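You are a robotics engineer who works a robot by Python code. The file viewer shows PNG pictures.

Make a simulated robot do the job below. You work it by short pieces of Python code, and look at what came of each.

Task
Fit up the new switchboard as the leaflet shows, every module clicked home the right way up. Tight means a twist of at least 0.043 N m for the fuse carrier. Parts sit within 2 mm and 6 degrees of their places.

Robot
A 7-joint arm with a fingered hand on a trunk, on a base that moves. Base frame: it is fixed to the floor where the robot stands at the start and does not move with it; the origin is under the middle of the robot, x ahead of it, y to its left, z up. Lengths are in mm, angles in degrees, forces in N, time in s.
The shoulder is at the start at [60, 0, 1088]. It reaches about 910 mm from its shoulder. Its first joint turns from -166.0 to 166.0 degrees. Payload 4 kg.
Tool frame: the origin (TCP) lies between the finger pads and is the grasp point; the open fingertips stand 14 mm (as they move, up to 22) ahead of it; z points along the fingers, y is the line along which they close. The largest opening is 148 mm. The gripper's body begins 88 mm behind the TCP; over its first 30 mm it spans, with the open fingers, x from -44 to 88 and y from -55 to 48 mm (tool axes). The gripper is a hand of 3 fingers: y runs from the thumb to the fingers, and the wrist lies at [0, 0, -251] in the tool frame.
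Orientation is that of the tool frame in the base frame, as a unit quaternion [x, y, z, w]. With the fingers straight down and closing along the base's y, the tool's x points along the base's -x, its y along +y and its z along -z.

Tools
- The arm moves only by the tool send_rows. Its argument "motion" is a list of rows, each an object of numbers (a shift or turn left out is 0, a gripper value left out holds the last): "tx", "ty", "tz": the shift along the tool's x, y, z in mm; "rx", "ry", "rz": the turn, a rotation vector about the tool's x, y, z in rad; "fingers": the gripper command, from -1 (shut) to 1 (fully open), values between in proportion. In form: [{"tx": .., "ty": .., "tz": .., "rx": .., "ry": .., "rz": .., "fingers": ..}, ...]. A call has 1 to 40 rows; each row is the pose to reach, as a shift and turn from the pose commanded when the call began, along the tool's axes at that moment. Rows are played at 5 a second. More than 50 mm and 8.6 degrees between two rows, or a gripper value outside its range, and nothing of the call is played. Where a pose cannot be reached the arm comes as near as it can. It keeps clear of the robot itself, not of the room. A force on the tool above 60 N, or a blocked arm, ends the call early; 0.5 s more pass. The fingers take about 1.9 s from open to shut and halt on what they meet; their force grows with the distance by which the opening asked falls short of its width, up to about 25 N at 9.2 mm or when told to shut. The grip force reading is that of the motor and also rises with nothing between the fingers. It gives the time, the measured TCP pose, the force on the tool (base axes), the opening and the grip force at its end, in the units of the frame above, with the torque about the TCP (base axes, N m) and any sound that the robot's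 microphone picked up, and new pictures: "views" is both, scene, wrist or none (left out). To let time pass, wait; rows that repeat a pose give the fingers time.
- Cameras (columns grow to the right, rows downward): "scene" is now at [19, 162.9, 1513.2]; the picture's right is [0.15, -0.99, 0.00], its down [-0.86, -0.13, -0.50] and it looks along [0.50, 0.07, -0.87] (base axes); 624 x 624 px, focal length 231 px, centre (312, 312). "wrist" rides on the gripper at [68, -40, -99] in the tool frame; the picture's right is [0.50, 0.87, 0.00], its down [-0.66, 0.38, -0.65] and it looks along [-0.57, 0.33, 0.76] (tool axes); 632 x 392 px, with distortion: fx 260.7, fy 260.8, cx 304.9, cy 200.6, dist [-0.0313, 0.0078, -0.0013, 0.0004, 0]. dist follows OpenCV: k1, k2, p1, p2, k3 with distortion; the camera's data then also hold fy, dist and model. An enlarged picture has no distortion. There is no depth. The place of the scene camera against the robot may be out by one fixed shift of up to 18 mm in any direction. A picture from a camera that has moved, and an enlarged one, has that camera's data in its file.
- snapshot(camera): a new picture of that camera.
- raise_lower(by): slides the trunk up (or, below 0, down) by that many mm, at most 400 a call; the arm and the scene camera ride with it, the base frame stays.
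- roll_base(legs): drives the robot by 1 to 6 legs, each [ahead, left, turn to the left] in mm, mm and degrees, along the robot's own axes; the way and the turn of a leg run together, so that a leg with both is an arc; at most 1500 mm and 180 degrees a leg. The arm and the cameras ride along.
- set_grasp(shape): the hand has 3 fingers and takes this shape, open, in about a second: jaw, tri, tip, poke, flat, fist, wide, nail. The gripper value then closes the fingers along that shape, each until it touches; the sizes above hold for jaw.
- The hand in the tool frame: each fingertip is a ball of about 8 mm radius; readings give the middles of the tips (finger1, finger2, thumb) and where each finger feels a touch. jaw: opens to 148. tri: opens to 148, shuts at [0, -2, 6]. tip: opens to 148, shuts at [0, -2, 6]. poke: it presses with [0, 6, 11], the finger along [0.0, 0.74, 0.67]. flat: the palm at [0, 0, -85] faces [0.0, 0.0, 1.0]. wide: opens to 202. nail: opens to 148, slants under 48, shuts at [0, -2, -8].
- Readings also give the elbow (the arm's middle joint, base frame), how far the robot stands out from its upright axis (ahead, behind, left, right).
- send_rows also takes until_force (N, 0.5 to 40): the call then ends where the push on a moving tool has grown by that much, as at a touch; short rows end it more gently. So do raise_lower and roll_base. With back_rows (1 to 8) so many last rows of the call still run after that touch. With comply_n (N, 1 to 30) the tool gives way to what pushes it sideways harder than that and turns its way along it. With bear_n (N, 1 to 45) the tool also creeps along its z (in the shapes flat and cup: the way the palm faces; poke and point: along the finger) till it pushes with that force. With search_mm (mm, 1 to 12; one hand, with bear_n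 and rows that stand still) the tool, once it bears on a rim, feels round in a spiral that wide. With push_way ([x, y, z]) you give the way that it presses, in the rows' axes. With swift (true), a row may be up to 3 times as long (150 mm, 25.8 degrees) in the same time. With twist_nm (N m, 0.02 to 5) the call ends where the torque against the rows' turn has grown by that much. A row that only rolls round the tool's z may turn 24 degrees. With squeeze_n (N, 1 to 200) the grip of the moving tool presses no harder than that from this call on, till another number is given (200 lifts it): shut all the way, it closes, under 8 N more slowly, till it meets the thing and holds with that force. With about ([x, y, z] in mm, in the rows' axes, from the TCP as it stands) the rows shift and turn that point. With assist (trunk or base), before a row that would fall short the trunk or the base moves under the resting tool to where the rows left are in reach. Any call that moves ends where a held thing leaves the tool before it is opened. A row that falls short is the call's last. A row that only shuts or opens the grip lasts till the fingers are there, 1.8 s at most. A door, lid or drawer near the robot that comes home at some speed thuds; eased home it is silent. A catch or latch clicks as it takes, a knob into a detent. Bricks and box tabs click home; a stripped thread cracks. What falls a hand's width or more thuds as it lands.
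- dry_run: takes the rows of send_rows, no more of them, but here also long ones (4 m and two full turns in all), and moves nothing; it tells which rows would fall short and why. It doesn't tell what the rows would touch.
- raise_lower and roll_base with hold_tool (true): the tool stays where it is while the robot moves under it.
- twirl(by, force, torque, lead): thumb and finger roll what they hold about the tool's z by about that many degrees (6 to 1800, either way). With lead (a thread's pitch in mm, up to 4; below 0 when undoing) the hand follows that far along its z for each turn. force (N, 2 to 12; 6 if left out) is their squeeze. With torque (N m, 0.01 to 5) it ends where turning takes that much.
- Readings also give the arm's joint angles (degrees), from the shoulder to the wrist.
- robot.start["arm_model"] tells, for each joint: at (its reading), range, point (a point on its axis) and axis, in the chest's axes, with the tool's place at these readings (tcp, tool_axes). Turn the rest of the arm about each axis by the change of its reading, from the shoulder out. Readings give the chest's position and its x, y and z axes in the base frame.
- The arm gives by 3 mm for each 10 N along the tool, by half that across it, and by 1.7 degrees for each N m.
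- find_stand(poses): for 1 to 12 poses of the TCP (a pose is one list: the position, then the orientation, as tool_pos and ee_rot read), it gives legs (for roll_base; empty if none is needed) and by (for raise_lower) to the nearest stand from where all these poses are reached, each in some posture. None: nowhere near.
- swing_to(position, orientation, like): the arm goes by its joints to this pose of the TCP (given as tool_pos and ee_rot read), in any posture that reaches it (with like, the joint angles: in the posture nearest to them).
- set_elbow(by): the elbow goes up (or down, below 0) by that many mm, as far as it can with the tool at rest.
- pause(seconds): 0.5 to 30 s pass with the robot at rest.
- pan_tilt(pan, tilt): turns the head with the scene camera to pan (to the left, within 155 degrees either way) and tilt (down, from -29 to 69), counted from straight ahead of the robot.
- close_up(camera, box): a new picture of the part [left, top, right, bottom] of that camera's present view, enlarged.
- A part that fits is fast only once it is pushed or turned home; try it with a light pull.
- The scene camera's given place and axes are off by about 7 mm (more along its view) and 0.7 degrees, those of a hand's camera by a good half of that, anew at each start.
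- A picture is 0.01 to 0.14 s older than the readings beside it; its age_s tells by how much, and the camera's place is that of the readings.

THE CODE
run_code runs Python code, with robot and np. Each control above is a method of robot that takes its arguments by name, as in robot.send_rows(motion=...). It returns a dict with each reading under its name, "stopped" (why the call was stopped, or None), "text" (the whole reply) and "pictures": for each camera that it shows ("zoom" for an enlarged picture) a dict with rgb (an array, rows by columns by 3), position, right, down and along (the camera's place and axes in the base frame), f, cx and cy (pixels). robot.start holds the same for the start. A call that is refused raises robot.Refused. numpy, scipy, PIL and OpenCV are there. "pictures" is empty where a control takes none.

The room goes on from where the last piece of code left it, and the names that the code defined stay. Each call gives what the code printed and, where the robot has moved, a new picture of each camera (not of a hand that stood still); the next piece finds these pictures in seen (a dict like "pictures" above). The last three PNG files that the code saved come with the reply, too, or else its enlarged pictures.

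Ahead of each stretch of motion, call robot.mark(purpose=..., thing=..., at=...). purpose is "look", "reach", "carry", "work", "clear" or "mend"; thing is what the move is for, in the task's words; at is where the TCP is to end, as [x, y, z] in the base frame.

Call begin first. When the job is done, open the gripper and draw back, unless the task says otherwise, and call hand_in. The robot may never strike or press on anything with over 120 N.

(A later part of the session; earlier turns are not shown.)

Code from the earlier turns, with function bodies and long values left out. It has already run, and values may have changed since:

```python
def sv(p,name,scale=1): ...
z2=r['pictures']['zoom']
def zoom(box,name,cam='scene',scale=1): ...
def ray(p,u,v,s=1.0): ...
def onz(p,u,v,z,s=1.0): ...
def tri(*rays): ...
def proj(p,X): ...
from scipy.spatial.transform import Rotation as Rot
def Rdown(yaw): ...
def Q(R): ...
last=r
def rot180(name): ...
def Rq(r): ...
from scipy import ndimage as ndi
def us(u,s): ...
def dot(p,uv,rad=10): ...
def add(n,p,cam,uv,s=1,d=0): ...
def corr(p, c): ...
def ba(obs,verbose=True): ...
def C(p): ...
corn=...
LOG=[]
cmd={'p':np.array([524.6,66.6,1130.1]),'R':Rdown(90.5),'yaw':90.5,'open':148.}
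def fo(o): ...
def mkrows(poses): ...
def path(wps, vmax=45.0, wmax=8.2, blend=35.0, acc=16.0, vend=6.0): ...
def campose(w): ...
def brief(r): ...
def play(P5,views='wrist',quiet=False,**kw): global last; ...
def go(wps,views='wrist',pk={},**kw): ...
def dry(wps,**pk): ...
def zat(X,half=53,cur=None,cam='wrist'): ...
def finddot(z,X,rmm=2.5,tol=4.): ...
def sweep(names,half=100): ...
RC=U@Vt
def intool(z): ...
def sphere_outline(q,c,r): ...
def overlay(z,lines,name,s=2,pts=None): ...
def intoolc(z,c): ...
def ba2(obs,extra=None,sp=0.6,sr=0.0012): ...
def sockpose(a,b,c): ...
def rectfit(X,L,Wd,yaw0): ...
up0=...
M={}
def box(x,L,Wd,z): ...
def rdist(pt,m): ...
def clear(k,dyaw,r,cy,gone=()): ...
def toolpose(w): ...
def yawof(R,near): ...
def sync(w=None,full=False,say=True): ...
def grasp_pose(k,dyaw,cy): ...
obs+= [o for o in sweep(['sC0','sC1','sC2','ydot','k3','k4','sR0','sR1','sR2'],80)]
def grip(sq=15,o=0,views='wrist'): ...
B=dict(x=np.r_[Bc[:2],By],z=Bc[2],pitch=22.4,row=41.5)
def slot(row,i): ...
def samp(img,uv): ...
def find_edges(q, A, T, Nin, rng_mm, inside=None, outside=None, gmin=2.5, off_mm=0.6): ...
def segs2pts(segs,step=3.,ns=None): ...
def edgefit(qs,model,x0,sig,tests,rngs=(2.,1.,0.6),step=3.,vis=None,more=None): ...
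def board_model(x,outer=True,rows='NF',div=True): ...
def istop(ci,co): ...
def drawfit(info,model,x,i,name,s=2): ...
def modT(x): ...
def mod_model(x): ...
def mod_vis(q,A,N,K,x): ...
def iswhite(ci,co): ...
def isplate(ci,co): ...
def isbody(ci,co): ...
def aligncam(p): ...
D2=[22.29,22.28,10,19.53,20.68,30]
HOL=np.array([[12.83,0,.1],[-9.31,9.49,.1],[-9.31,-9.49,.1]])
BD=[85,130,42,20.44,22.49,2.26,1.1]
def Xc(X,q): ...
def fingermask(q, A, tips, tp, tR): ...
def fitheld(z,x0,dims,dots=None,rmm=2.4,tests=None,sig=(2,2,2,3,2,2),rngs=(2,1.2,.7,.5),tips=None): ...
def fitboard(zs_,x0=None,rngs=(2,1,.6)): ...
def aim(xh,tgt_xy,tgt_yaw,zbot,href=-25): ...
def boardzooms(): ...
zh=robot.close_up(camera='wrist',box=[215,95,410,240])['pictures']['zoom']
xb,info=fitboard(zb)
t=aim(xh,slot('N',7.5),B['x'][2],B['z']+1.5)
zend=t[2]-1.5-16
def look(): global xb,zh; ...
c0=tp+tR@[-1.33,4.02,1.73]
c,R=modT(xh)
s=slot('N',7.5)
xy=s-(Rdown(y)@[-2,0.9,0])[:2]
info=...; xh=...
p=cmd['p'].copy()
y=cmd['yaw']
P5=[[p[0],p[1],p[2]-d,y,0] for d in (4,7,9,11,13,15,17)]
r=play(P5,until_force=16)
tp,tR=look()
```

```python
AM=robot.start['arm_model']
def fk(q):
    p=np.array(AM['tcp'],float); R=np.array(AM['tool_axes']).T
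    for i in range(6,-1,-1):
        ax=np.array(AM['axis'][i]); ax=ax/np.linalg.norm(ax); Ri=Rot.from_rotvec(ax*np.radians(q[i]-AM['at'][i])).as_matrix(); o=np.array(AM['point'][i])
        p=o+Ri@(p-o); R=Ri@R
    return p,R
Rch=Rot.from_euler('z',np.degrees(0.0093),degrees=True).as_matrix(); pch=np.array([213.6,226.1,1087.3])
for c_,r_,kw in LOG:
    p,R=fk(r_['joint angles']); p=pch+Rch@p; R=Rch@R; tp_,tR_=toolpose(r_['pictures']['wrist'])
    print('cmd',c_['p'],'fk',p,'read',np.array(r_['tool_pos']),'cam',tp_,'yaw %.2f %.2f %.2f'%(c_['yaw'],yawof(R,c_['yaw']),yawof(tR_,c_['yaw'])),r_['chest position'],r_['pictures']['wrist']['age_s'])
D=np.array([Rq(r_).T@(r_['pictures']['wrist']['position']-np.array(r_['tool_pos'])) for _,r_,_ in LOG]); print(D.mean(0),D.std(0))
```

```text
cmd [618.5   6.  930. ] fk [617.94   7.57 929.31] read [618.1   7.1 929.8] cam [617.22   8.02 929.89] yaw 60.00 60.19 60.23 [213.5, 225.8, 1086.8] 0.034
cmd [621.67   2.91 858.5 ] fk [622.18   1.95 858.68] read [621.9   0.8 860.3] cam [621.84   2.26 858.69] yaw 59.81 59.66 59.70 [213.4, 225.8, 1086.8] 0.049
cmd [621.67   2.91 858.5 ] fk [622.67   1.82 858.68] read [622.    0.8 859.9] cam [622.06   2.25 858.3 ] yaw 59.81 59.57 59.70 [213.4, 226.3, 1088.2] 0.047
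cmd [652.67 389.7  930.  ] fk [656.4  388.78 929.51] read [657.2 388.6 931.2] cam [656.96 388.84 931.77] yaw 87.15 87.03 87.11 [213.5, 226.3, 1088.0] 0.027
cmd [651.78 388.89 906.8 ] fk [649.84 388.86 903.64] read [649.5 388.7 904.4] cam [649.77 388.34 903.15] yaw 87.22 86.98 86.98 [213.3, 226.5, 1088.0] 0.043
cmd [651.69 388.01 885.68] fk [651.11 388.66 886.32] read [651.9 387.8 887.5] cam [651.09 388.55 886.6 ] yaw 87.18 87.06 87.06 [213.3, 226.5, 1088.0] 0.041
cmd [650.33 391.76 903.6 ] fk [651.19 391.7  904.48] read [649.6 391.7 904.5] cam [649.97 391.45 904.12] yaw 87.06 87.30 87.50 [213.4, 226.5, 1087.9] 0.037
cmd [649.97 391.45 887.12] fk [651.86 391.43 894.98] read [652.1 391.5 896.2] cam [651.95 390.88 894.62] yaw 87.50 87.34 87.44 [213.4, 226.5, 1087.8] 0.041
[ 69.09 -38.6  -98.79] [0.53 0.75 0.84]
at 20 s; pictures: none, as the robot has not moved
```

```python
TC=np.array([69.0,-38.7,-99.0])
want=RC.T@(np.array([66.65,-41.05,-100.1])-TC)
cs,cw,P=ba2(obs,extra=lambda X,x:(x[6:9]-want)/0.25)
ZT=float(np.mean([P[k][2] for k in P if k[:2] in('sC','sL','sR')]))-0.1; print('ZT',ZT)
for k,(p,c) in corn.items():
    X=np.array([onz(C(p),*u,ZT,1 if p is z2 else 2) for u in c]); M[k]['x']=rectfit(X,44.2,M[k]['w'],up0[k])
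for k in ['sL','sR']:
    m,L,sd,yaw=sockpose(P[k+'0'],P[k+'1'],P[k+'2']); M[k]['x']=np.r_[m[:2]+9.31*np.array([np.cos(np.radians(yaw)),np.sin(np.radians(yaw))]),yaw]
gone={'sC'}
BL=[]
def look(pr=True):
    global zh,xb
    zb=boardzooms(); zh=robot.close_up(camera='wrist',box=[215,95,410,240])['pictures']['zoom']
    xb,info=fitboard(zb,x0=np.r_[B0,BD],rngs=(3,2,1,.6)); B.update(x=xb[:3].copy(),z=xb[3]); BL.append((cmd['yaw'],xb[:4].copy(),info['n']))
    tp,tR=toolpose(zh)
    if pr: print('board',xb[:4],info['n'],round(info['med'],3),'tool-cmd',tp-cmd['p'])
    return tp,tR
B0=np.array([696.,457,-2.82,870.5]); tp,tR=look(); B0=xb[:4].copy(); print('tool over frame',tp[2]-xb[3])
def resync(r=None):
    # position after a force stop: mean of the two readings; the turn is kept by dead reckoning
    r=r or last; w=r['pictures'].get('wrist') or robot.snapshot(camera='wrist')['pictures']['wrist']
    cmd['p']=(toolpose(w)[0]+np.array(r['tool_pos']))/2
resync(); cmd['yaw']=87.25; cmd['R']=Rdown(87.25)
ZH=905.
def near(y,ref): return ref+(y-ref+180)%360-180
def approach(k,dyaw,cy,opening,yref,thing,hover=23.):
    xy,yaw=grasp_pose(k,dyaw,cy); yaw=near(yaw,yref); p=cmd['p'].copy()
    robot.mark(purpose='reach',thing=thing,at=[*xy,ZT+2.5])
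    d=np.linalg.norm(xy-p[:2]); e=(xy-p[:2])/d; y0=cmd['yaw']; zt=max(918,p[2]+10)
    return go([[*(p[:2]+e*6),zt,y0+(yaw-y0)*0.03,min(opening,cmd['open']+15)],[*(xy-e*12),zt-6,yaw-(yaw-y0)*0.03,opening],[*xy,ZT+2.5+hover,yaw,opening]],pk=dict(blend=60))
r=approach('sL',-90,3,66,50,'socket module')
def seemod(k,dims,dots,rmm=2.4,tests=None):
    global zm
    c=np.r_[M[k]['x'][:2],ZT]; zm=zat(c-[0,0,6],100)
    x,info=fitheld(zm,[*c,M[k]['x'][2],0,0],dims,dots,rmm,tests=tests,sig=(2,2,1,3,0,0),rngs=(1.5,1,.6),tips=last['fingertips'])
    print(k,'seen',x[:4],'map',M[k]['x'],info['n'],round(info['med'],3),info['dots'],'tool-cmd',toolpose(zm)[0]-cmd['p']); drawfit(info,mod_model,x,0,'a.png',1.5); return x
xm=seemod('sL',D2,HOL)
```

```text
rms 0.4827243841285921 scene [ 1.23 -4.31 -4.74] [-0.09 -0.23  0.48] wrist [-3.33  1.41 -0.22] [-0.11  0.47 -0.27] sd [0.23 0.25 0.25] in tool [-2.46 -2.42 -1.08]
s [  19.   162.9 1513.2] [-0.03  0.05  0.1 ] [-0.   -0.01 -0.01]
s [ 231.3  388.8 1513.2] [ 0.04 -0.06 -0.08] [0.01 0.01 0.01]
w [ 241.2 -200.  1230.1] [-0.21  0.37 -0.07] [0.06 0.02 0.05]
w [ 456.2   27.1 1229.1] [-0.1   0.38  0.08] [-0.02 -0.01  0.02]
w [ 538.5    8.4 1029.7] [ 0.32 -0.62 -0.15] [-0.03 -0.02 -0.05]
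w [543.    3.4 958.4] [-0.01 -0.16  0.12] [0.03 0.02 0.03]
ZT 858.1504678974845
board [697.21 455.85  -2.91 871.56] 234 0.04 tool-cmd [ 2.37 -0.78  8.2 ]
tool over frame 23.758304551323818
t=22.3 | tool_pos=[678.0, 119.2, 884.2] | contact_force=[-0.5, 0.9, 1.0] | moment=[0.0, 0.0, 0.0] | grip_width=65.7 | finger_force=0.0 | fingertips=[[34.4, 21.2, 5.7], [-35.0, 20.5, 6.0], [0.1, -41.3, 5.3]] | joint angles=[2.9, 29.2, -15.2, 113.8, 12.1, 38.6, -76.7]
   >> None ["joints allow a turn about the tool's z of: [290.0, -160.0]"]
sL seen [681.64 119.45 859.03 141.35] map [682.82 120.19 141.37] 152 0.016 2 tool-cmd [-3.8   0.2   1.49]
at 22 s; pictures: scene, wrist, a.png
```

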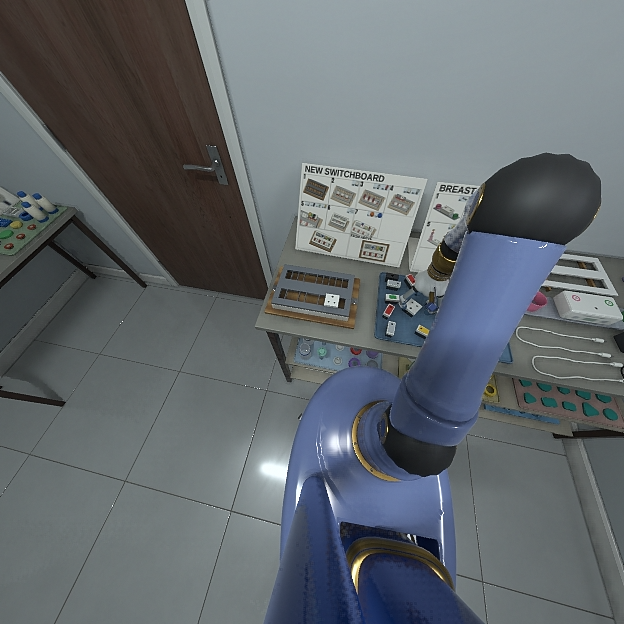

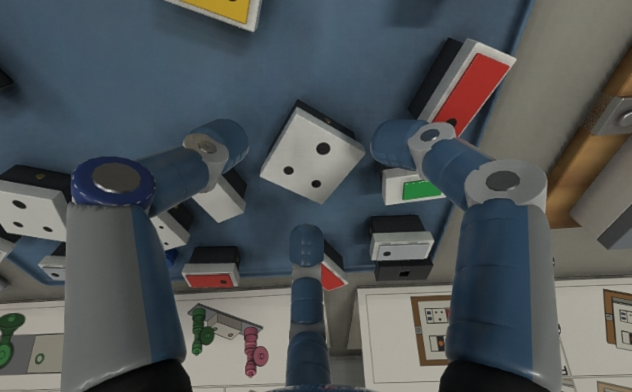

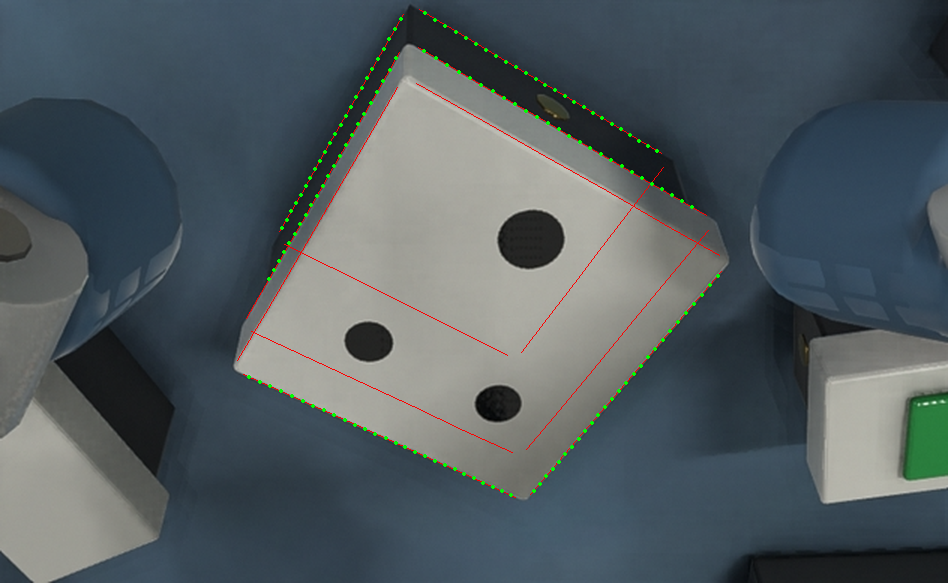

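```python
def fkw(r):
    p,R=fk(r['joint angles']); return pch+Rch@p,Rch@R
def descend_grip(x,dyaw,cy,zoff=2.5,sq=14):
    tp,tR=toolpose(zm); ty=yawof(tR,cmd['yaw']); yaw=near(x[3]+dyaw,ty)
    want=np.r_[x[:2]-Rdown(yaw)[:2,1]*cy,x[2]+zoff]; t=cmd['p']+want-tp; y=cmd['yaw']+yaw-ty; o=cmd['open']
    P5=list(path([[*t[:2],t[2]+11,y,o],[*t,y,o]],vmax=20,acc=6,vend=3,blend=8))+[[*t,y,0]]
    f0=fkw(last)[0]; c0=cmd['p'].copy()
    r=play(P5,squeeze_n=sq); print('   move err (fk)',fkw(r)[0]-f0-(cmd['p']-c0))
    return r
H={}
def seeheld(x0,dims,dots,rmm=2.4,tests=None):
    global zh
    zh=robot.close_up(camera='wrist',box=[215,95,410,240])['pictures']['zoom']; tp,tR=toolpose(zh)
    x,info=fitheld(zh,[*x0[:4],0,0],dims,dots,rmm,tests=tests,sig=(2,2,1.5,3,2,2),rngs=(2,1.2,.7,.5),tips=last['fingertips'])
    c,R=modT(x); H.update(c=tR.T@(c-tp),R=tR.T@R,dims=dims,dots=dots,rmm=rmm,tests=tests,ref=zh)
    print('held: in tool',H['c'],'yaw rel %.2f'%near(x[3]-yawof(tR,x[3]),0),'tilt',x[4:6],info['n'],round(info['med'],3),info['dots']); drawfit(info,mod_model,x,0,'b.png',1.5); return x
r=descend_grip(xm,-90,3.5)
xh=seeheld(xm,D2,HOL)
```

```text
t=25.1 | tool_pos=[682.2, 115.8, 859.4] | contact_force=[-0.6, 0.2, 0.3] | moment=[-0.01, 0.0, -0.02] | grip_width=42.1 | finger_force=13.8 | fingertips=[[28.4, 15.3, 5.3], [-26.8, 15.2, 4.6], [0.9, -21.2, 4.0]] | joint angles=[4.0, 32.6, -14.1, 113.5, 13.2, 35.4, -77.3]
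   >> None ['touch: [[23.4, 15.1, 4.8], [-22.6, 15.0, 5.5], [0.0, -16.7, 4.0]]', "joints allow a turn about the tool's z of: [290.0, -160.0]"]
   move err (fk) [ 1.01 -1.   -0.55]
held: in tool [1.1  1.57 0.65] yaw rel 89.73 tilt [-1.98  1.15] 49 0.008 0
at 25 s; pictures: scene, wrist, b.png
```

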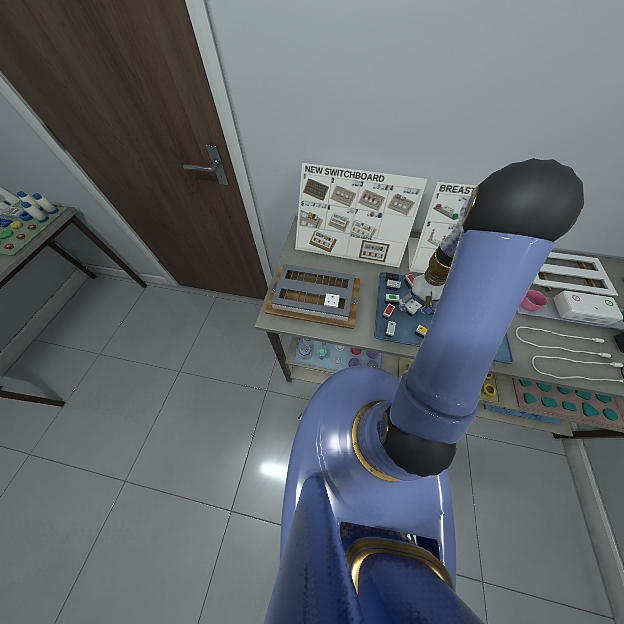

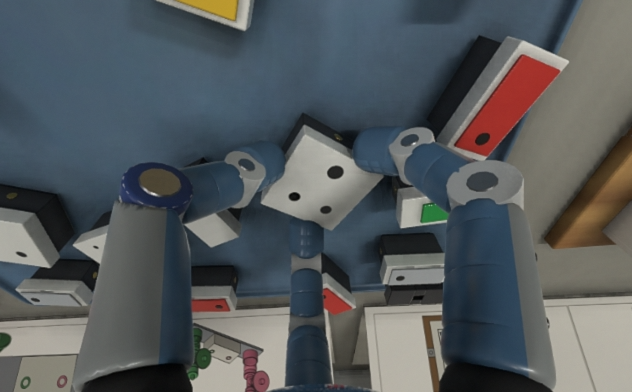

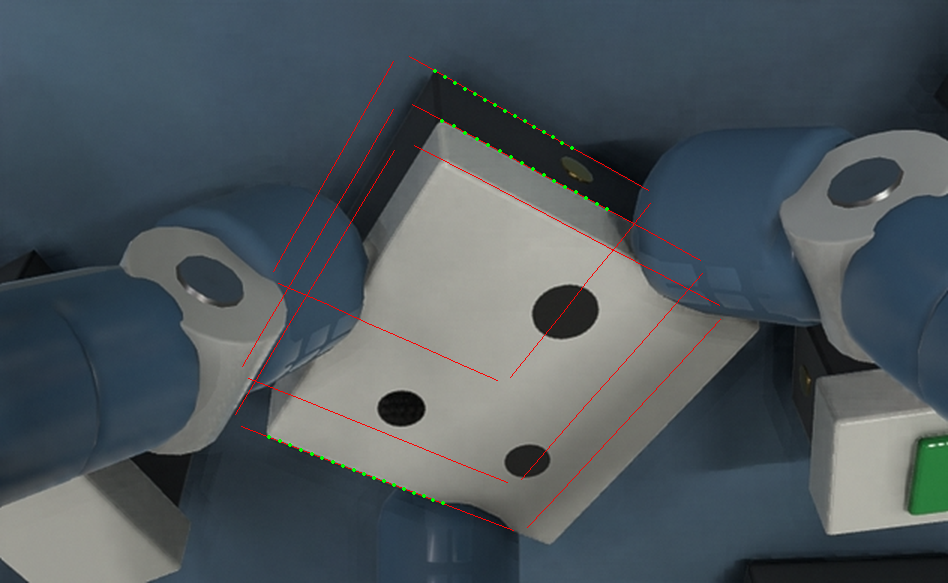

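```python
def seeheld(dyaw,dims,dots,rmm=2.8,tests=None,zoff=2.0):
    global zh
    zh=robot.close_up(camera='wrist',box=[215,95,410,240])['pictures']['zoom']; tp,tR=toolpose(zh)
    tc=last['touch']; half=dims[0] if abs(near(dyaw,0))<45 or abs(near(dyaw,0))>135 else dims[1]
    c0=tp+tR@[(tc[0][0]+tc[1][0])/2,tc[2][1]+half,zoff]
    x,info=fitheld(zh,[*c0,yawof(tR,0)-dyaw,0,0],dims,dots,rmm,tests=tests,sig=(2,2,1.5,3,2,2),rngs=(2,1.2,.7,.5),tips=last['fingertips'])
    c,R=modT(x); H.update(c=tR.T@(c-tp),R=tR.T@R,dims=dims,dots=dots,rmm=rmm,tests=tests,ref=zh,dyaw=dyaw)
    print('held: in tool',H['c'],'yaw rel %.2f'%near(x[3]-yawof(tR,x[3]),0),'tilt',x[4:6],info['n'],round(info['med'],3),info['dots']); drawfit(info,mod_model,x,0,'b.png',1.5); return x
xh=seeheld(-90,D2,HOL)
```

```text
held: in tool [1.05 6.48 0.82] yaw rel 89.66 tilt [-1.84  1.15] 87 0.016 3
at 25 s; pictures: b.png
```

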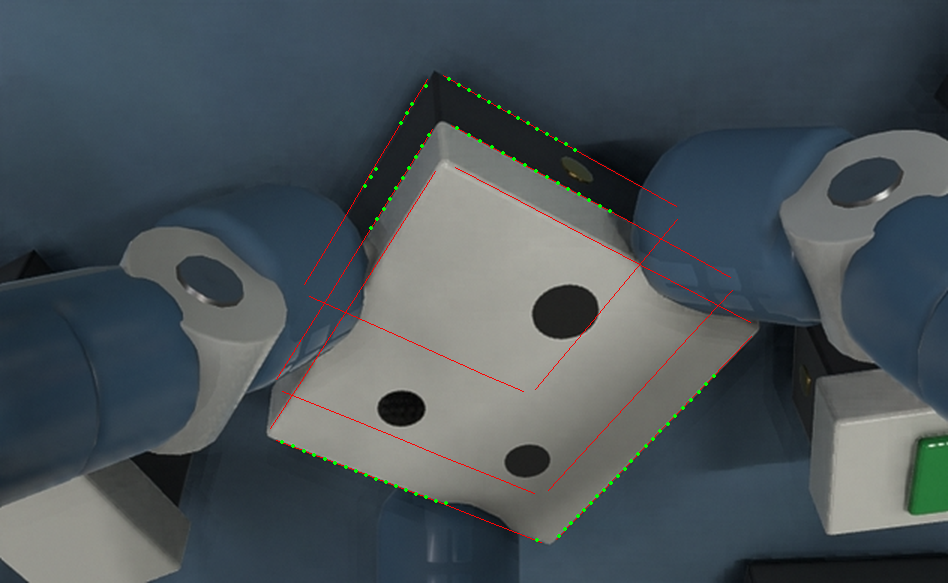

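```python
DEL=0.4; cmd['tilt']=np.zeros(2)
def Rfull(yaw,tilt): return Rdown(yaw)@Rot.from_rotvec(np.radians([tilt[0],tilt[1],0])).as_matrix()
def mkrows(poses):
    rows=[]; Rd=Rot.from_euler('z',-DEL,degrees=True).as_matrix()
    for p,R,o in poses:
        t=(Rd@cmd['R']).T@(np.array(p)-cmd['p']); rv=Rot.from_matrix(cmd['R'].T@R).as_rotvec()
        rows.append(dict(tx=float(t[0]),ty=float(t[1]),tz=float(t[2]),rx=float(rv[0]),ry=float(rv[1]),rz=float(rv[2]),fingers=fo(o)))
    return rows
def brief(r):
    ex=[l for l in r['text'].split('\n') if l.startswith(('heard','stopped','row','felt','search','twirl')) or 'short' in l]
    print(f"t={r['t']} pos={r['tool_pos']} F={r['contact_force']} w={r['grip_width']} ff={r['finger_force']} touch={r.get('touch')} q={r['joint angles']}",ex if ex else '')
def play(P5,views='wrist',quiet=False,tilt=None,ts=None,**kw):
    global last
    t0=cmd['tilt'].copy(); t1=t0 if tilt is None else np.array(tilt,float); n=len(P5)
    if ts is None: ts=np.clip((np.arange(n)+1)/max(1,n*0.7),0,1)
    rows=mkrows([(w[:3],Rfull(w[3],t0+(t1-t0)*a),w[4]) for w,a in zip(P5,ts)])
    prev=dict(cmd); r=robot.send_rows(motion=rows,views=views,**kw); last=r
    w=P5[-1]; cmd.update(p=np.array(w[:3],float),R=Rfull(w[3],t1),yaw=float(w[3]),open=float(w[4]),tilt=t1)
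    LOG.append((dict(cmd),r,kw))
    if not quiet: brief(r)
    return r
def upright():
    # tool tilt (deg, tool axes) that stands the held thing upright
    n=-H['R'][:,2]; return np.degrees([np.arctan2(n[1],n[2]),-np.arctan2(n[0],n[2])])
def held_now(z=None):
    tp,tR=toolpose(z or zh); c=tp+tR@H['c']; R=tR@H['R']; return c,R
def carry(row,i,thing,bot=4.,zt=934.):
    tl=upright(); s=slot(row,i); Rm=Rdown(0)@H['R']; rel=np.degrees(np.arctan2(Rm[1,0],Rm[0,0]))
    yaw=near(B0[2]-rel,H['place']); Rt=Rfull(yaw,tl); off=Rt@(H['c']+H['R']@[0,0,-30])
    t=np.r_[s,B0[3]+bot]-off; p=cmd['p'].copy(); y0=cmd['yaw']; H['slot']=(row,i)
    robot.mark(purpose='carry',thing=thing,at=[*t[:2],B0[3]+18])
    e=(t-p)[:2]; e/=np.linalg.norm(e)
    P5=path([[*p[:2],p[2]+38,y0,0],[*(p[:2]+e*30),zt,y0+(yaw-y0)*.08,0],[*t[:2],zt,yaw,0],[*t,yaw,0]],blend=28)
    return play(P5,tilt=tl)
def checkheld():
    # re-fit the held thing, tightly round its known place in the hand
    c,R=held_now(); rv=np.degrees(Rot.from_matrix(R@Rot.from_euler('z',np.arctan2(R[1,0],R[0,0])).as_matrix().T).as_rotvec())
    x0=[*c,np.degrees(np.arctan2(R[1,0],R[0,0])),rv[0],rv[1]]
    x,info=fitheld(zh,x0,H['dims'],H['dots'],H['rmm'],tests=H['tests'],sig=(.5,.5,.3,.5,.4,.4),rngs=(.5,.35),tips=last['fingertips'])
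    c2,R2=modT(x); d=c2+R2@[0,0,-30]-(c+R@[0,0,-30]); s=slot(*H['slot']); b=c2+R2@[0,0,-30]
    print('held: bottom-slot',b[:2]-s,'over frame %.2f'%(b[2]-B['z']),'dyaw %.2f'%near(x[3]-B['x'][2],0),'tilt',x[4:6],'| refit shift',d,info['n'],round(info['med'],3),info['dots'])
    drawfit(info,mod_model,x,0,'b.png',1.5); return x
B.update(x=B0[:3].copy(),z=B0[3])
H['place']=-90; print(upright())
r=carry('N',4.5,'socket module')
tp,tR=look(); xh=checkheld()
```

```text
[-2.33  0.22]
t=29.8 pos=[649.1, 465.0, 904.8] F=[-0.5, -0.1, -0.4] w=42.2 ff=14.0 touch=[[23.0, 15.1, 5.4], [-22.1, 13.7, 4.9], [-0.1, -16.1, 4.8]] q=[-63.8, 36.4, -40.3, 105.5, 27.3, 49.9, 103.6] 
board [696.84 456.26  -2.85 871.33] 109 0.051 tool-cmd [-4.76  1.75 -1.04]
held: bottom-slot [-4.15  1.32] over frame 3.22 dyaw 0.26 tilt [-0.27 -0.1 ] | refit shift [ 0.31 -0.02  0.03] 74 0.01 3
at 30 s; pictures: scene, wrist, b.png
```

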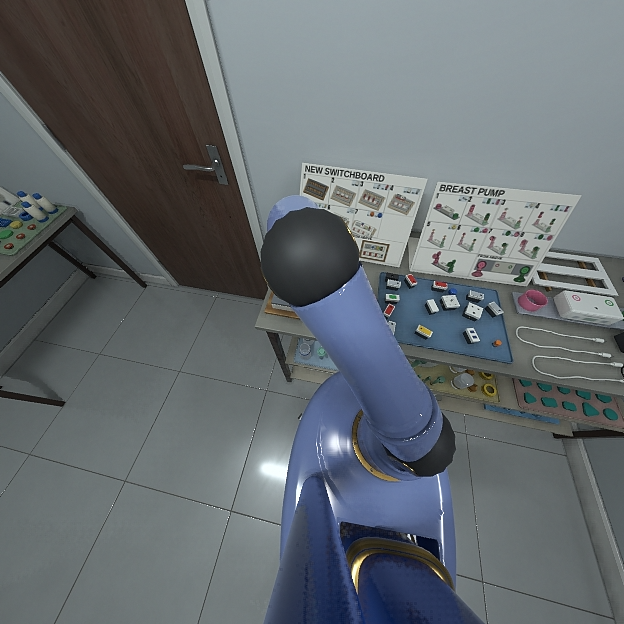

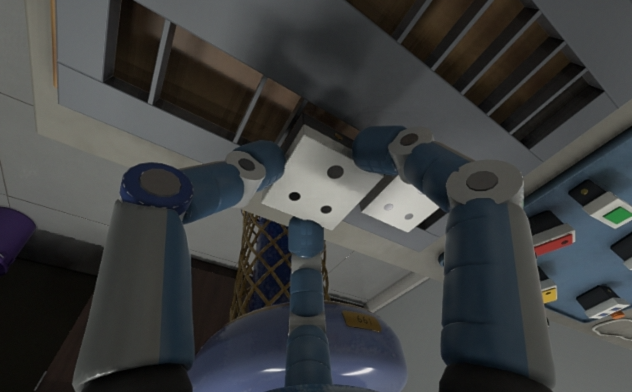

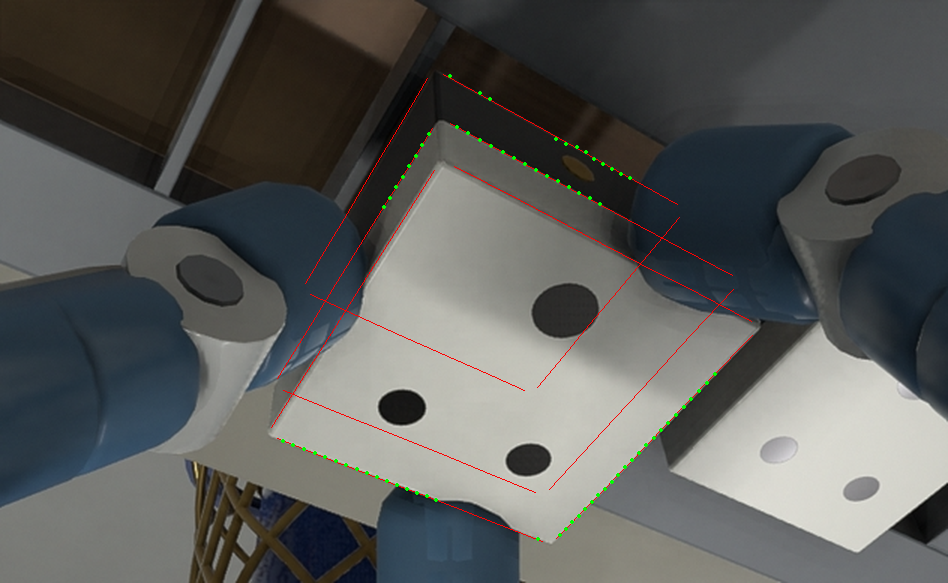

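```python
def istop(ci,co):
    m=ci.mean(); return 42<m<175 and 0.98<ci[2]/ci[0]<1.32 and abs(ci[1]-(ci[0]+ci[2])/2)<6 and (co.mean()<m-6 or co[0]-co[2]>ci[0]-ci[2]+8)
def boardzooms(): return [robot.close_up(camera='wrist',box=b)['pictures']['zoom'] for b in ([100,0,310,130],[300,0,510,130],[290,170,500,300],[130,170,340,300],[60,70,270,200],[360,70,570,200])]
def fitboard(zs_,x0=None,rngs=(2,1,.6)):
    x0=np.r_[B0,BD] if x0 is None else x0; tp,tR=toolpose(zs_[0]); tips=last['fingertips']
    vis=lambda q,A,N,K,x: fingermask(q,A,tips,tp,tR)
    return edgefit([C(q) for q in zs_],board_model,x0,[2,2,.5,2]+[0]*7,{'t':istop},rngs=rngs,step=3,vis=vis)
def adopt(): 
    cmd['p']=toolpose(zh)[0]-(np.r_[B['x'][:2],B['z']]-B0[[0,1,3]])
def corr_target(xh,bot,bias=(0,0)):
    # commanded pose that puts the held thing's foot over its slot, 'bot' above the frame
    c,R=modT(xh); b=c+R@[0,0,-27]; a=np.radians(B['x'][2]); s=slot(*H['slot'])+bias[0]*np.array([np.cos(a),np.sin(a)])+bias[1]*np.array([-np.sin(a),np.cos(a)])
    dy=near(B['x'][2]-xh[3],0); tp=toolpose(zh)[0]; b2=tp+Rot.from_euler('z',dy,degrees=True).apply(b-tp)
    return np.r_[cmd['p']+np.r_[s,B['z']+bot+3]-b2,cmd['yaw']+dy]
tp,tR=look(); xh=checkheld(); adopt()
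t=corr_target(xh,1.8); p=cmd['p']
r=play([[*((t[:2]*2+p[:2])/3),p[2],t[3],0],[*t[:2],(t[2]+p[2])/2,t[3],0],[*t,0]])
tp,tR=look(); xh=checkheld()
```

```text
board [696.87 456.39  -2.89 871.55] 348 0.055 tool-cmd [-4.76  1.75 -1.04]
held: bottom-slot [-4.22  1.14] over frame 2.98 dyaw 0.31 tilt [-0.29 -0.05] | refit shift [ 0.27 -0.04  0.  ] 70 0.01 3
t=30.8 pos=[654.9, 463.4, 903.5] F=[-0.5, 0.4, -0.5] w=40.9 ff=13.9 touch=[[22.9, 15.3, 4.7], [-22.1, 14.2, 5.1], [0.2, -16.1, 4.9]] q=[-62.9, 36.9, -40.2, 104.8, 27.6, 50.1, 103.4] 
board [696.92 458.43  -2.86 871.94] 373 0.046 tool-cmd [0.53 1.59 0.81]
held: bottom-slot [ 0.69 -1.35] over frame 2.08 dyaw -0.31 tilt [-1.46  0.04] | refit shift [ 0.24 -0.42 -0.14] 72 0.014 3
at 31 s; pictures: scene, wrist, b.png
```

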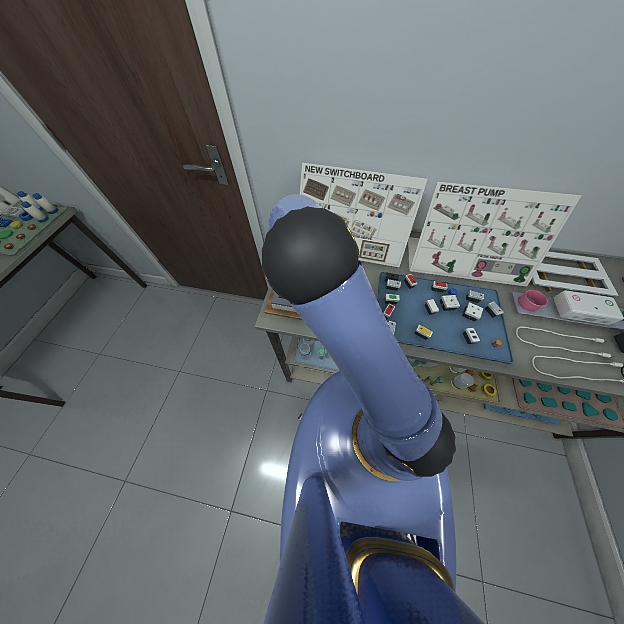

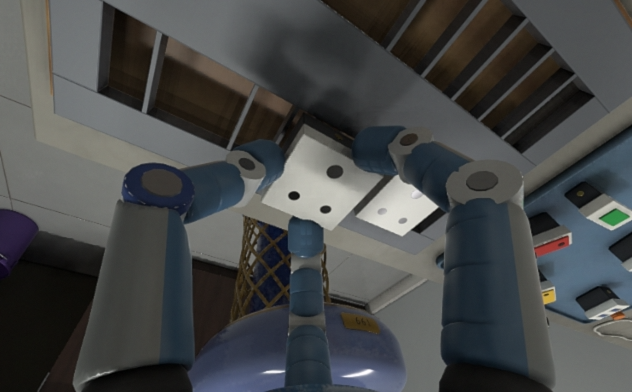

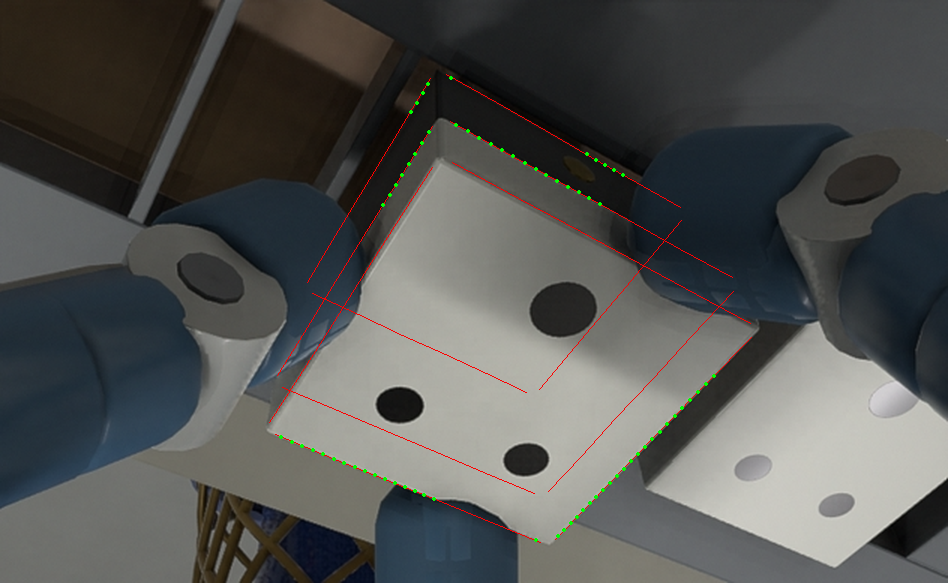

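```python
def upd(xh):
    tp,tR=toolpose(zh); c,R=modT(xh); H.update(c=tR.T@(c-tp),R=tR.T@R)
def insert(xh,depth,bias=(0,0),uf=3.):
    upd(xh); adopt(); t=corr_target(xh,1.0,bias); p=cmd['p']; n=int(np.ceil((depth+1)/4))
    P5=[[*t[:2],max(p[2]-0.3,t[2]),t[3],0],[*t,0]]+[[*t[:2],z_,t[3],0] for z_ in np.linspace(t[2],t[2]-1-depth,n+1)[1:]]
    r=play(P5,until_force=uf)
    if r['stopped']: resync()
    return r
r=insert(xh,14.5)
tp,tR=look(); xh=checkheld()
```

```text
t=32.4 pos=[655.1, 465.0, 888.4] F=[-0.5, 1.3, 0.1] w=41.0 ff=14.0 touch=[[22.9, 14.6, 4.5], [-21.9, 14.9, 5.3], [0.5, -16.5, 4.7]] q=[-62.0, 38.6, -38.8, 105.2, 28.8, 48.1, 102.2] 
board [696.56 458.1   -2.82 872.07] 322 0.047 tool-cmd [-0.15  1.92  0.57]
held: bottom-slot [ 0.17 -0.81] over frame -14.42 dyaw -0.19 tilt [-2.13  0.39] | refit shift [-0.33 -0.44  0.03] 66 0.034 3
at 32 s; pictures: scene, wrist, b.png
```

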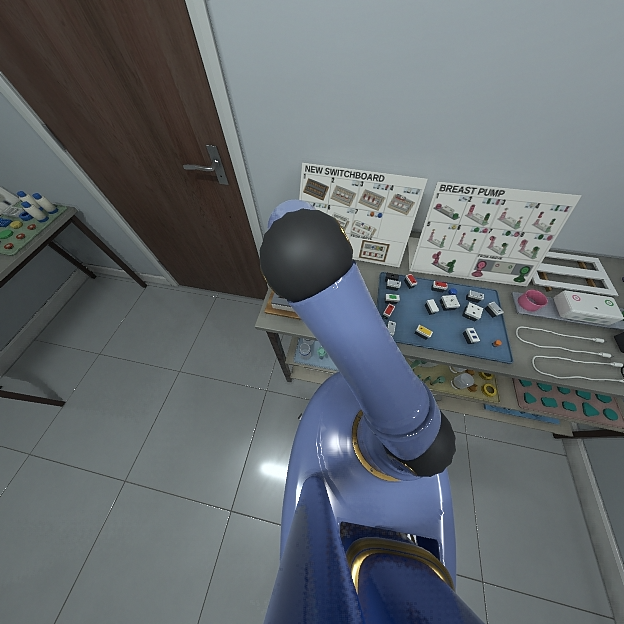

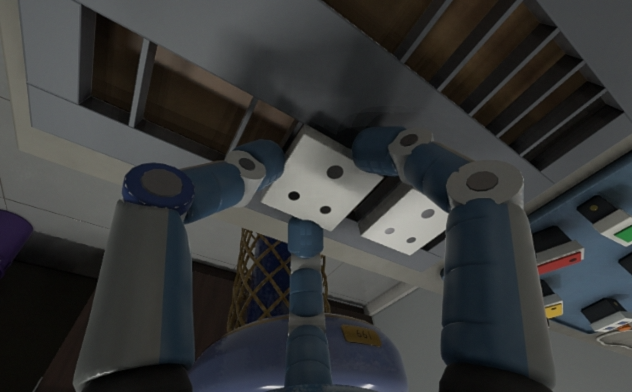

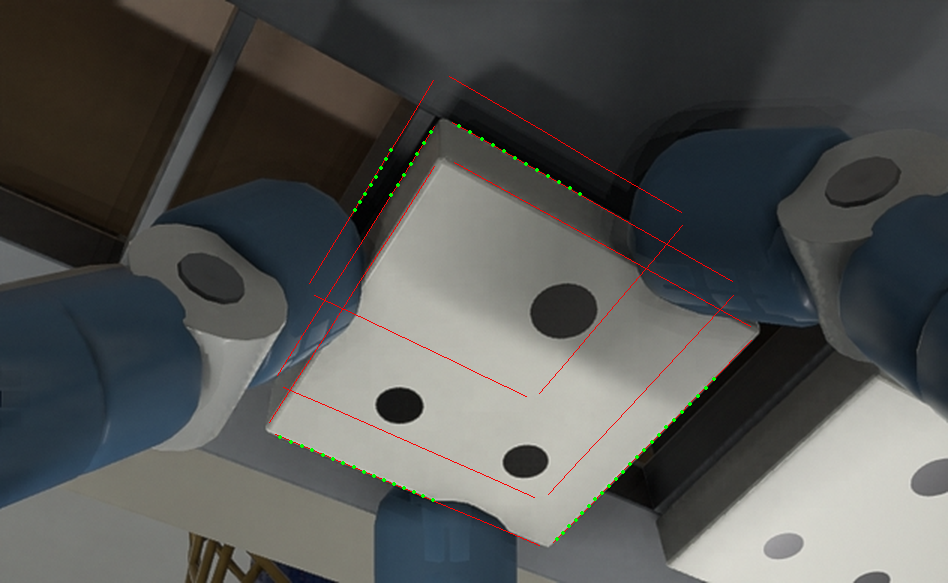

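```python
def release(thing,opening,top=12.,dxy=(0,0)):
    adopt(); p=cmd['p'].copy(); y=cmd['yaw']; xy=slot(*H['slot'])-B['x'][:2]+B0[:2]+np.array(dxy)-Rdown(y)[:2,1]*1.0
    zc=max(B0[3]+top+14+4,p[2]+5); robot.mark(purpose='work',thing=thing,at=[*xy,B0[3]+24])
    P5=[[*p,y,opening],[*p[:2],p[2]+(zc-p[2])*.5,y,opening],[*((p[:2]+xy)/2),zc,y,opening-3],[*xy,zc,y,opening/2],[*xy,zc,y,0]]
    return play(P5,tilt=(0,0),ts=[0,.2,.6,1,1])
def press(uf=16,top=10.,extra=7.):
    p=cmd['p'].copy(); y=cmd['yaw']; zc=B0[3]+top+13.8
    zs_=list(np.linspace(p[2],zc+2,3)[1:])+list(np.arange(zc-0.5,zc-extra-.1,-2.5))
    r=play([[*p[:2],z_,y,0] for z_ in zs_],until_force=uf)
    if r['stopped']: resync()
    return r
r=release('socket module',56)
r=press(extra=8)
tp,tR=look(); print('tool over frame',tp[2]-B['z']); adopt(); sv(zh,'a.png',1.5)
```

```text
t=36.0 pos=[652.6, 459.8, 903.3] F=[-0.4, -0.4, 0.3] w=0.0 ff=14.0 touch=None q=[-62.1, 35.9, -40.2, 107.1, 30.4, 48.1, 99.4] 
t=37.9 pos=[655.3, 459.5, 896.3] F=[0.4, -1.2, 2.6] w=0.0 ff=13.9 touch=None q=[-61.5, 36.5, -39.6, 107.3, 30.9, 47.4, 98.9] ['heard: snap', "stopped in row 6: the force on the tool changed by as much as was asked; the commanded pose now lies on the row's line, as far along as the tool got"]
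board [696.68 457.1   -2.86 872.42] 337 0.049 tool-cmd [-0.73  0.45  0.17]
tool over frame 24.215501851108115
at 38 s; pictures: scene, wrist, a.png
```

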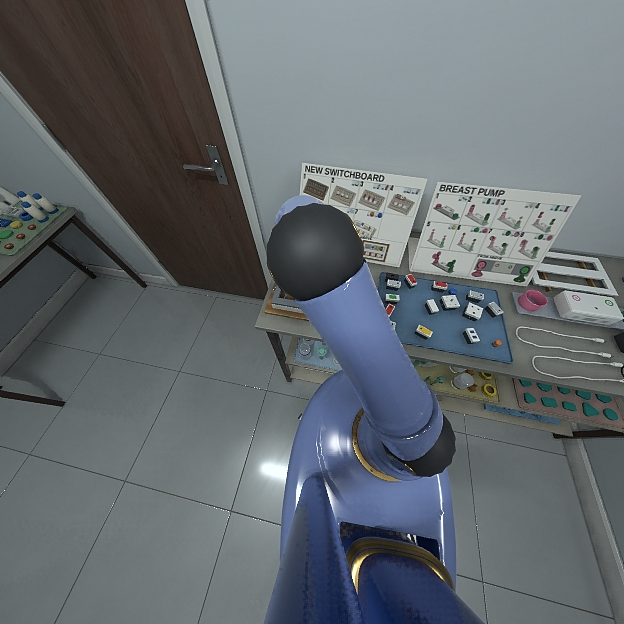

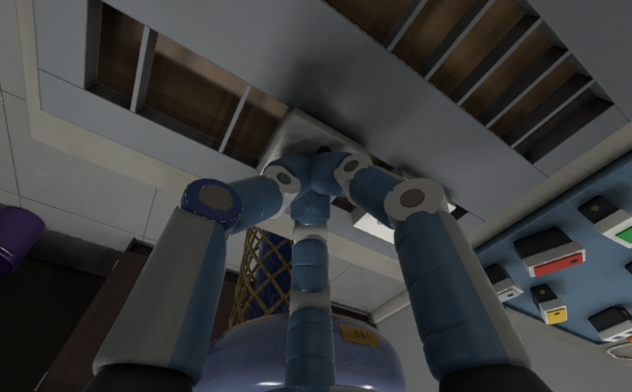

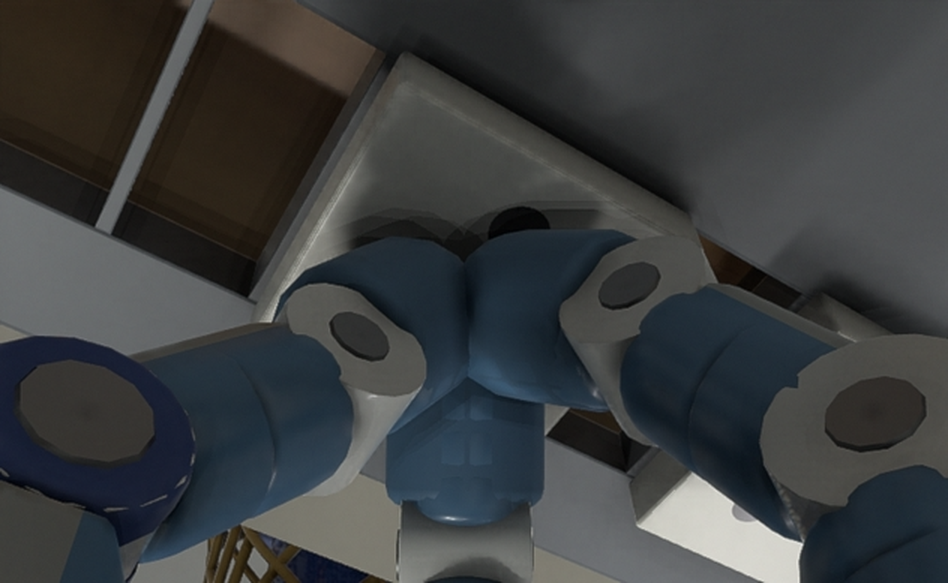

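```python
gone|={'sL'}
B0=np.r_[np.mean([b[1] for b in BL],0)]; print(B0)
def finddot(z,X,rmm=2.5,tol=4.):
    q=C(z); uv=proj(q,X)[0]; sc=z['f']/((np.array(X)-q['position'])@q['along'])
    Hh,Wd=z['rgb'].shape[:2]; R=int((tol+rmm*2.2)*sc)
    if not(R*0.4<uv[0]<Wd-R*0.4 and R*0.4<uv[1]<Hh-R*0.4): return None
    g=ndi.gaussian_filter(z['rgb'].astype(float).max(2),0.8); u,v=int(uv[0]),int(uv[1]); x0,y0=max(0,u-R),max(0,v-R); w=g[y0:v+R,x0:u+R]
    best=None; lo,hi=np.percentile(w,2),np.percentile(w,70)
    for fr in (0.5,0.35,0.65):
        lab,n=ndi.label(w<lo+fr*(hi-lo))
        for l in range(1,n+1):
            m=lab==l
            if m[0].any() or m[-1].any() or m[:,0].any() or m[:,-1].any(): continue
            m=ndi.binary_fill_holes(m); a=m.sum()/(np.pi*(rmm*sc)**2)
            if not 0.3<a<2.2: continue
            yy,xx=np.nonzero(m); ev=np.linalg.eigvalsh(np.cov(xx,yy))
            if abs(m.sum()/(4*np.pi*np.sqrt(ev.prod()))-1)>0.05 or ev[1]/ev[0]>3.5: continue
            c=np.array([xx.mean()+x0,yy.mean()+y0]); dd=np.linalg.norm(c-uv)
            if dd<tol*sc and (best is None or dd<best[0]): best=(dd,c)
        if best: return best[1]
    return None
r=approach('sR',180,4,66,-23,'socket module')
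xm=seemod('sR',D2,HOL,2.8)
```

```text
[696.85 457.02  -2.86 871.81]
t=41.4 pos=[696.3, -79.5, 883.3] F=[1.1, -1.1, 0.5] w=64.8 ff=0.0 touch=None q=[19.6, 44.4, -24.8, 88.3, 21.9, 52.2, -27.5] 
sR seen [696.67 -78.47 858.17 156.91] map [696.19 -79.46 156.27] 98 0.041 3 tool-cmd [ 3.94 -0.3   0.04]
at 41 s; pictures: scene, wrist, a.png
```

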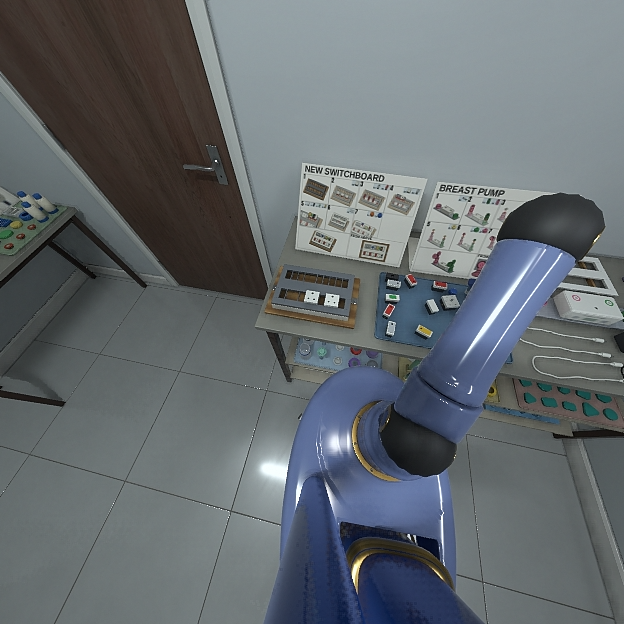

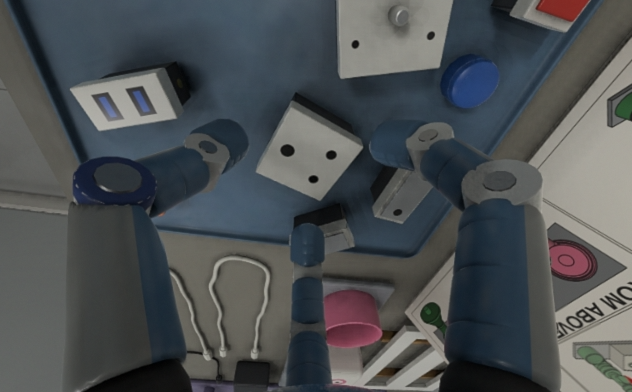

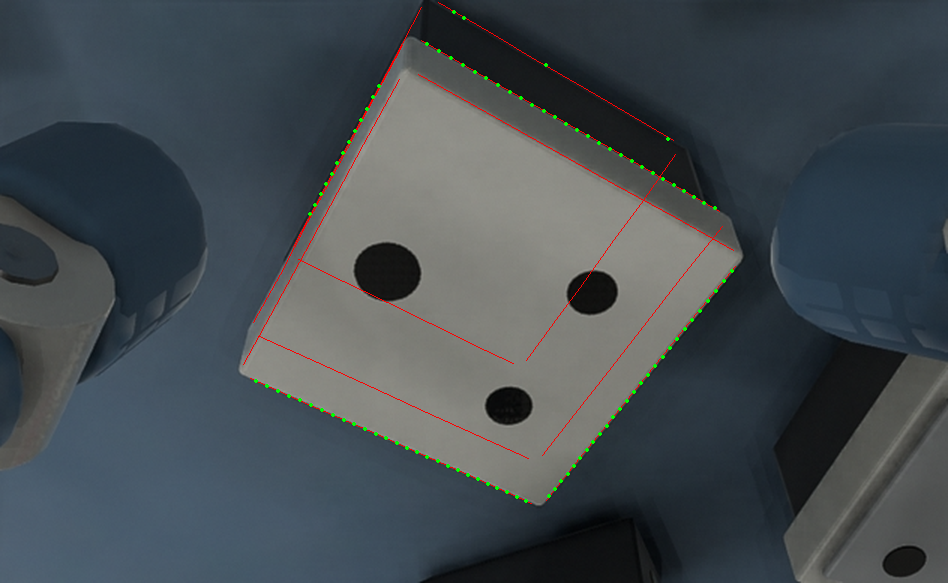

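```python
DEL=0.0
zk1=robot.close_up(camera='wrist',box=[410,35,530,125])['pictures']['zoom']; sv(zk1,'c.png',1.5)
zk2=robot.close_up(camera='wrist',box=[330,0,470,90])['pictures']['zoom']
def adoptm(): cmd['p']=toolpose(zm)[0]
adoptm()
r=descend_grip(xm,180,3.0)
xh=seeheld(180,D2,HOL)
assert all(t is not None for t in last['touch']) and abs(xh[4])<6 and abs(xh[5])<6
H['place']=177
r=carry('N',1.5,'socket module')
tp,tR=look(); xh=checkheld()
```

```text
t=43.8 pos=[693.6, -77.2, 860.3] F=[-0.3, 0.0, -0.9] w=41.4 ff=14.5 touch=[[21.6, 13.9, 5.6], [-23.0, 14.1, 6.4], [-0.3, -19.6, 5.0]] q=[20.2, 46.1, -23.7, 89.6, 22.6, 49.1, -28.6] 
   move err (fk) [-0.1   0.62  0.4 ]
held: in tool [0.22 3.62 1.44] yaw rel -179.73 tilt [1.07 0.13] 81 0.025 3
t=49.9 pos=[661.1, 525.5, 905.8] F=[0.4, -0.2, -0.3] w=41.5 ff=14.1 touch=[[21.4, 15.9, 5.9], [-23.1, 15.5, 6.0], [-0.1, -17.3, 4.9]] q=[-19.5, 37.1, 23.4, 96.5, -16.8, 49.6, -126.8] 
board [697.84 456.37  -2.86 872.19] 243 0.024 tool-cmd [ 0.74  0.49 -0.8 ]
held: bottom-slot [-2.49  2.09] over frame 2.54 dyaw 0.22 tilt [ 0.91 -0.45] | refit shift [-2.11  0.69 -0.29] 72 0.02 3
at 50 s; pictures: scene, wrist, c.png, b.png
```

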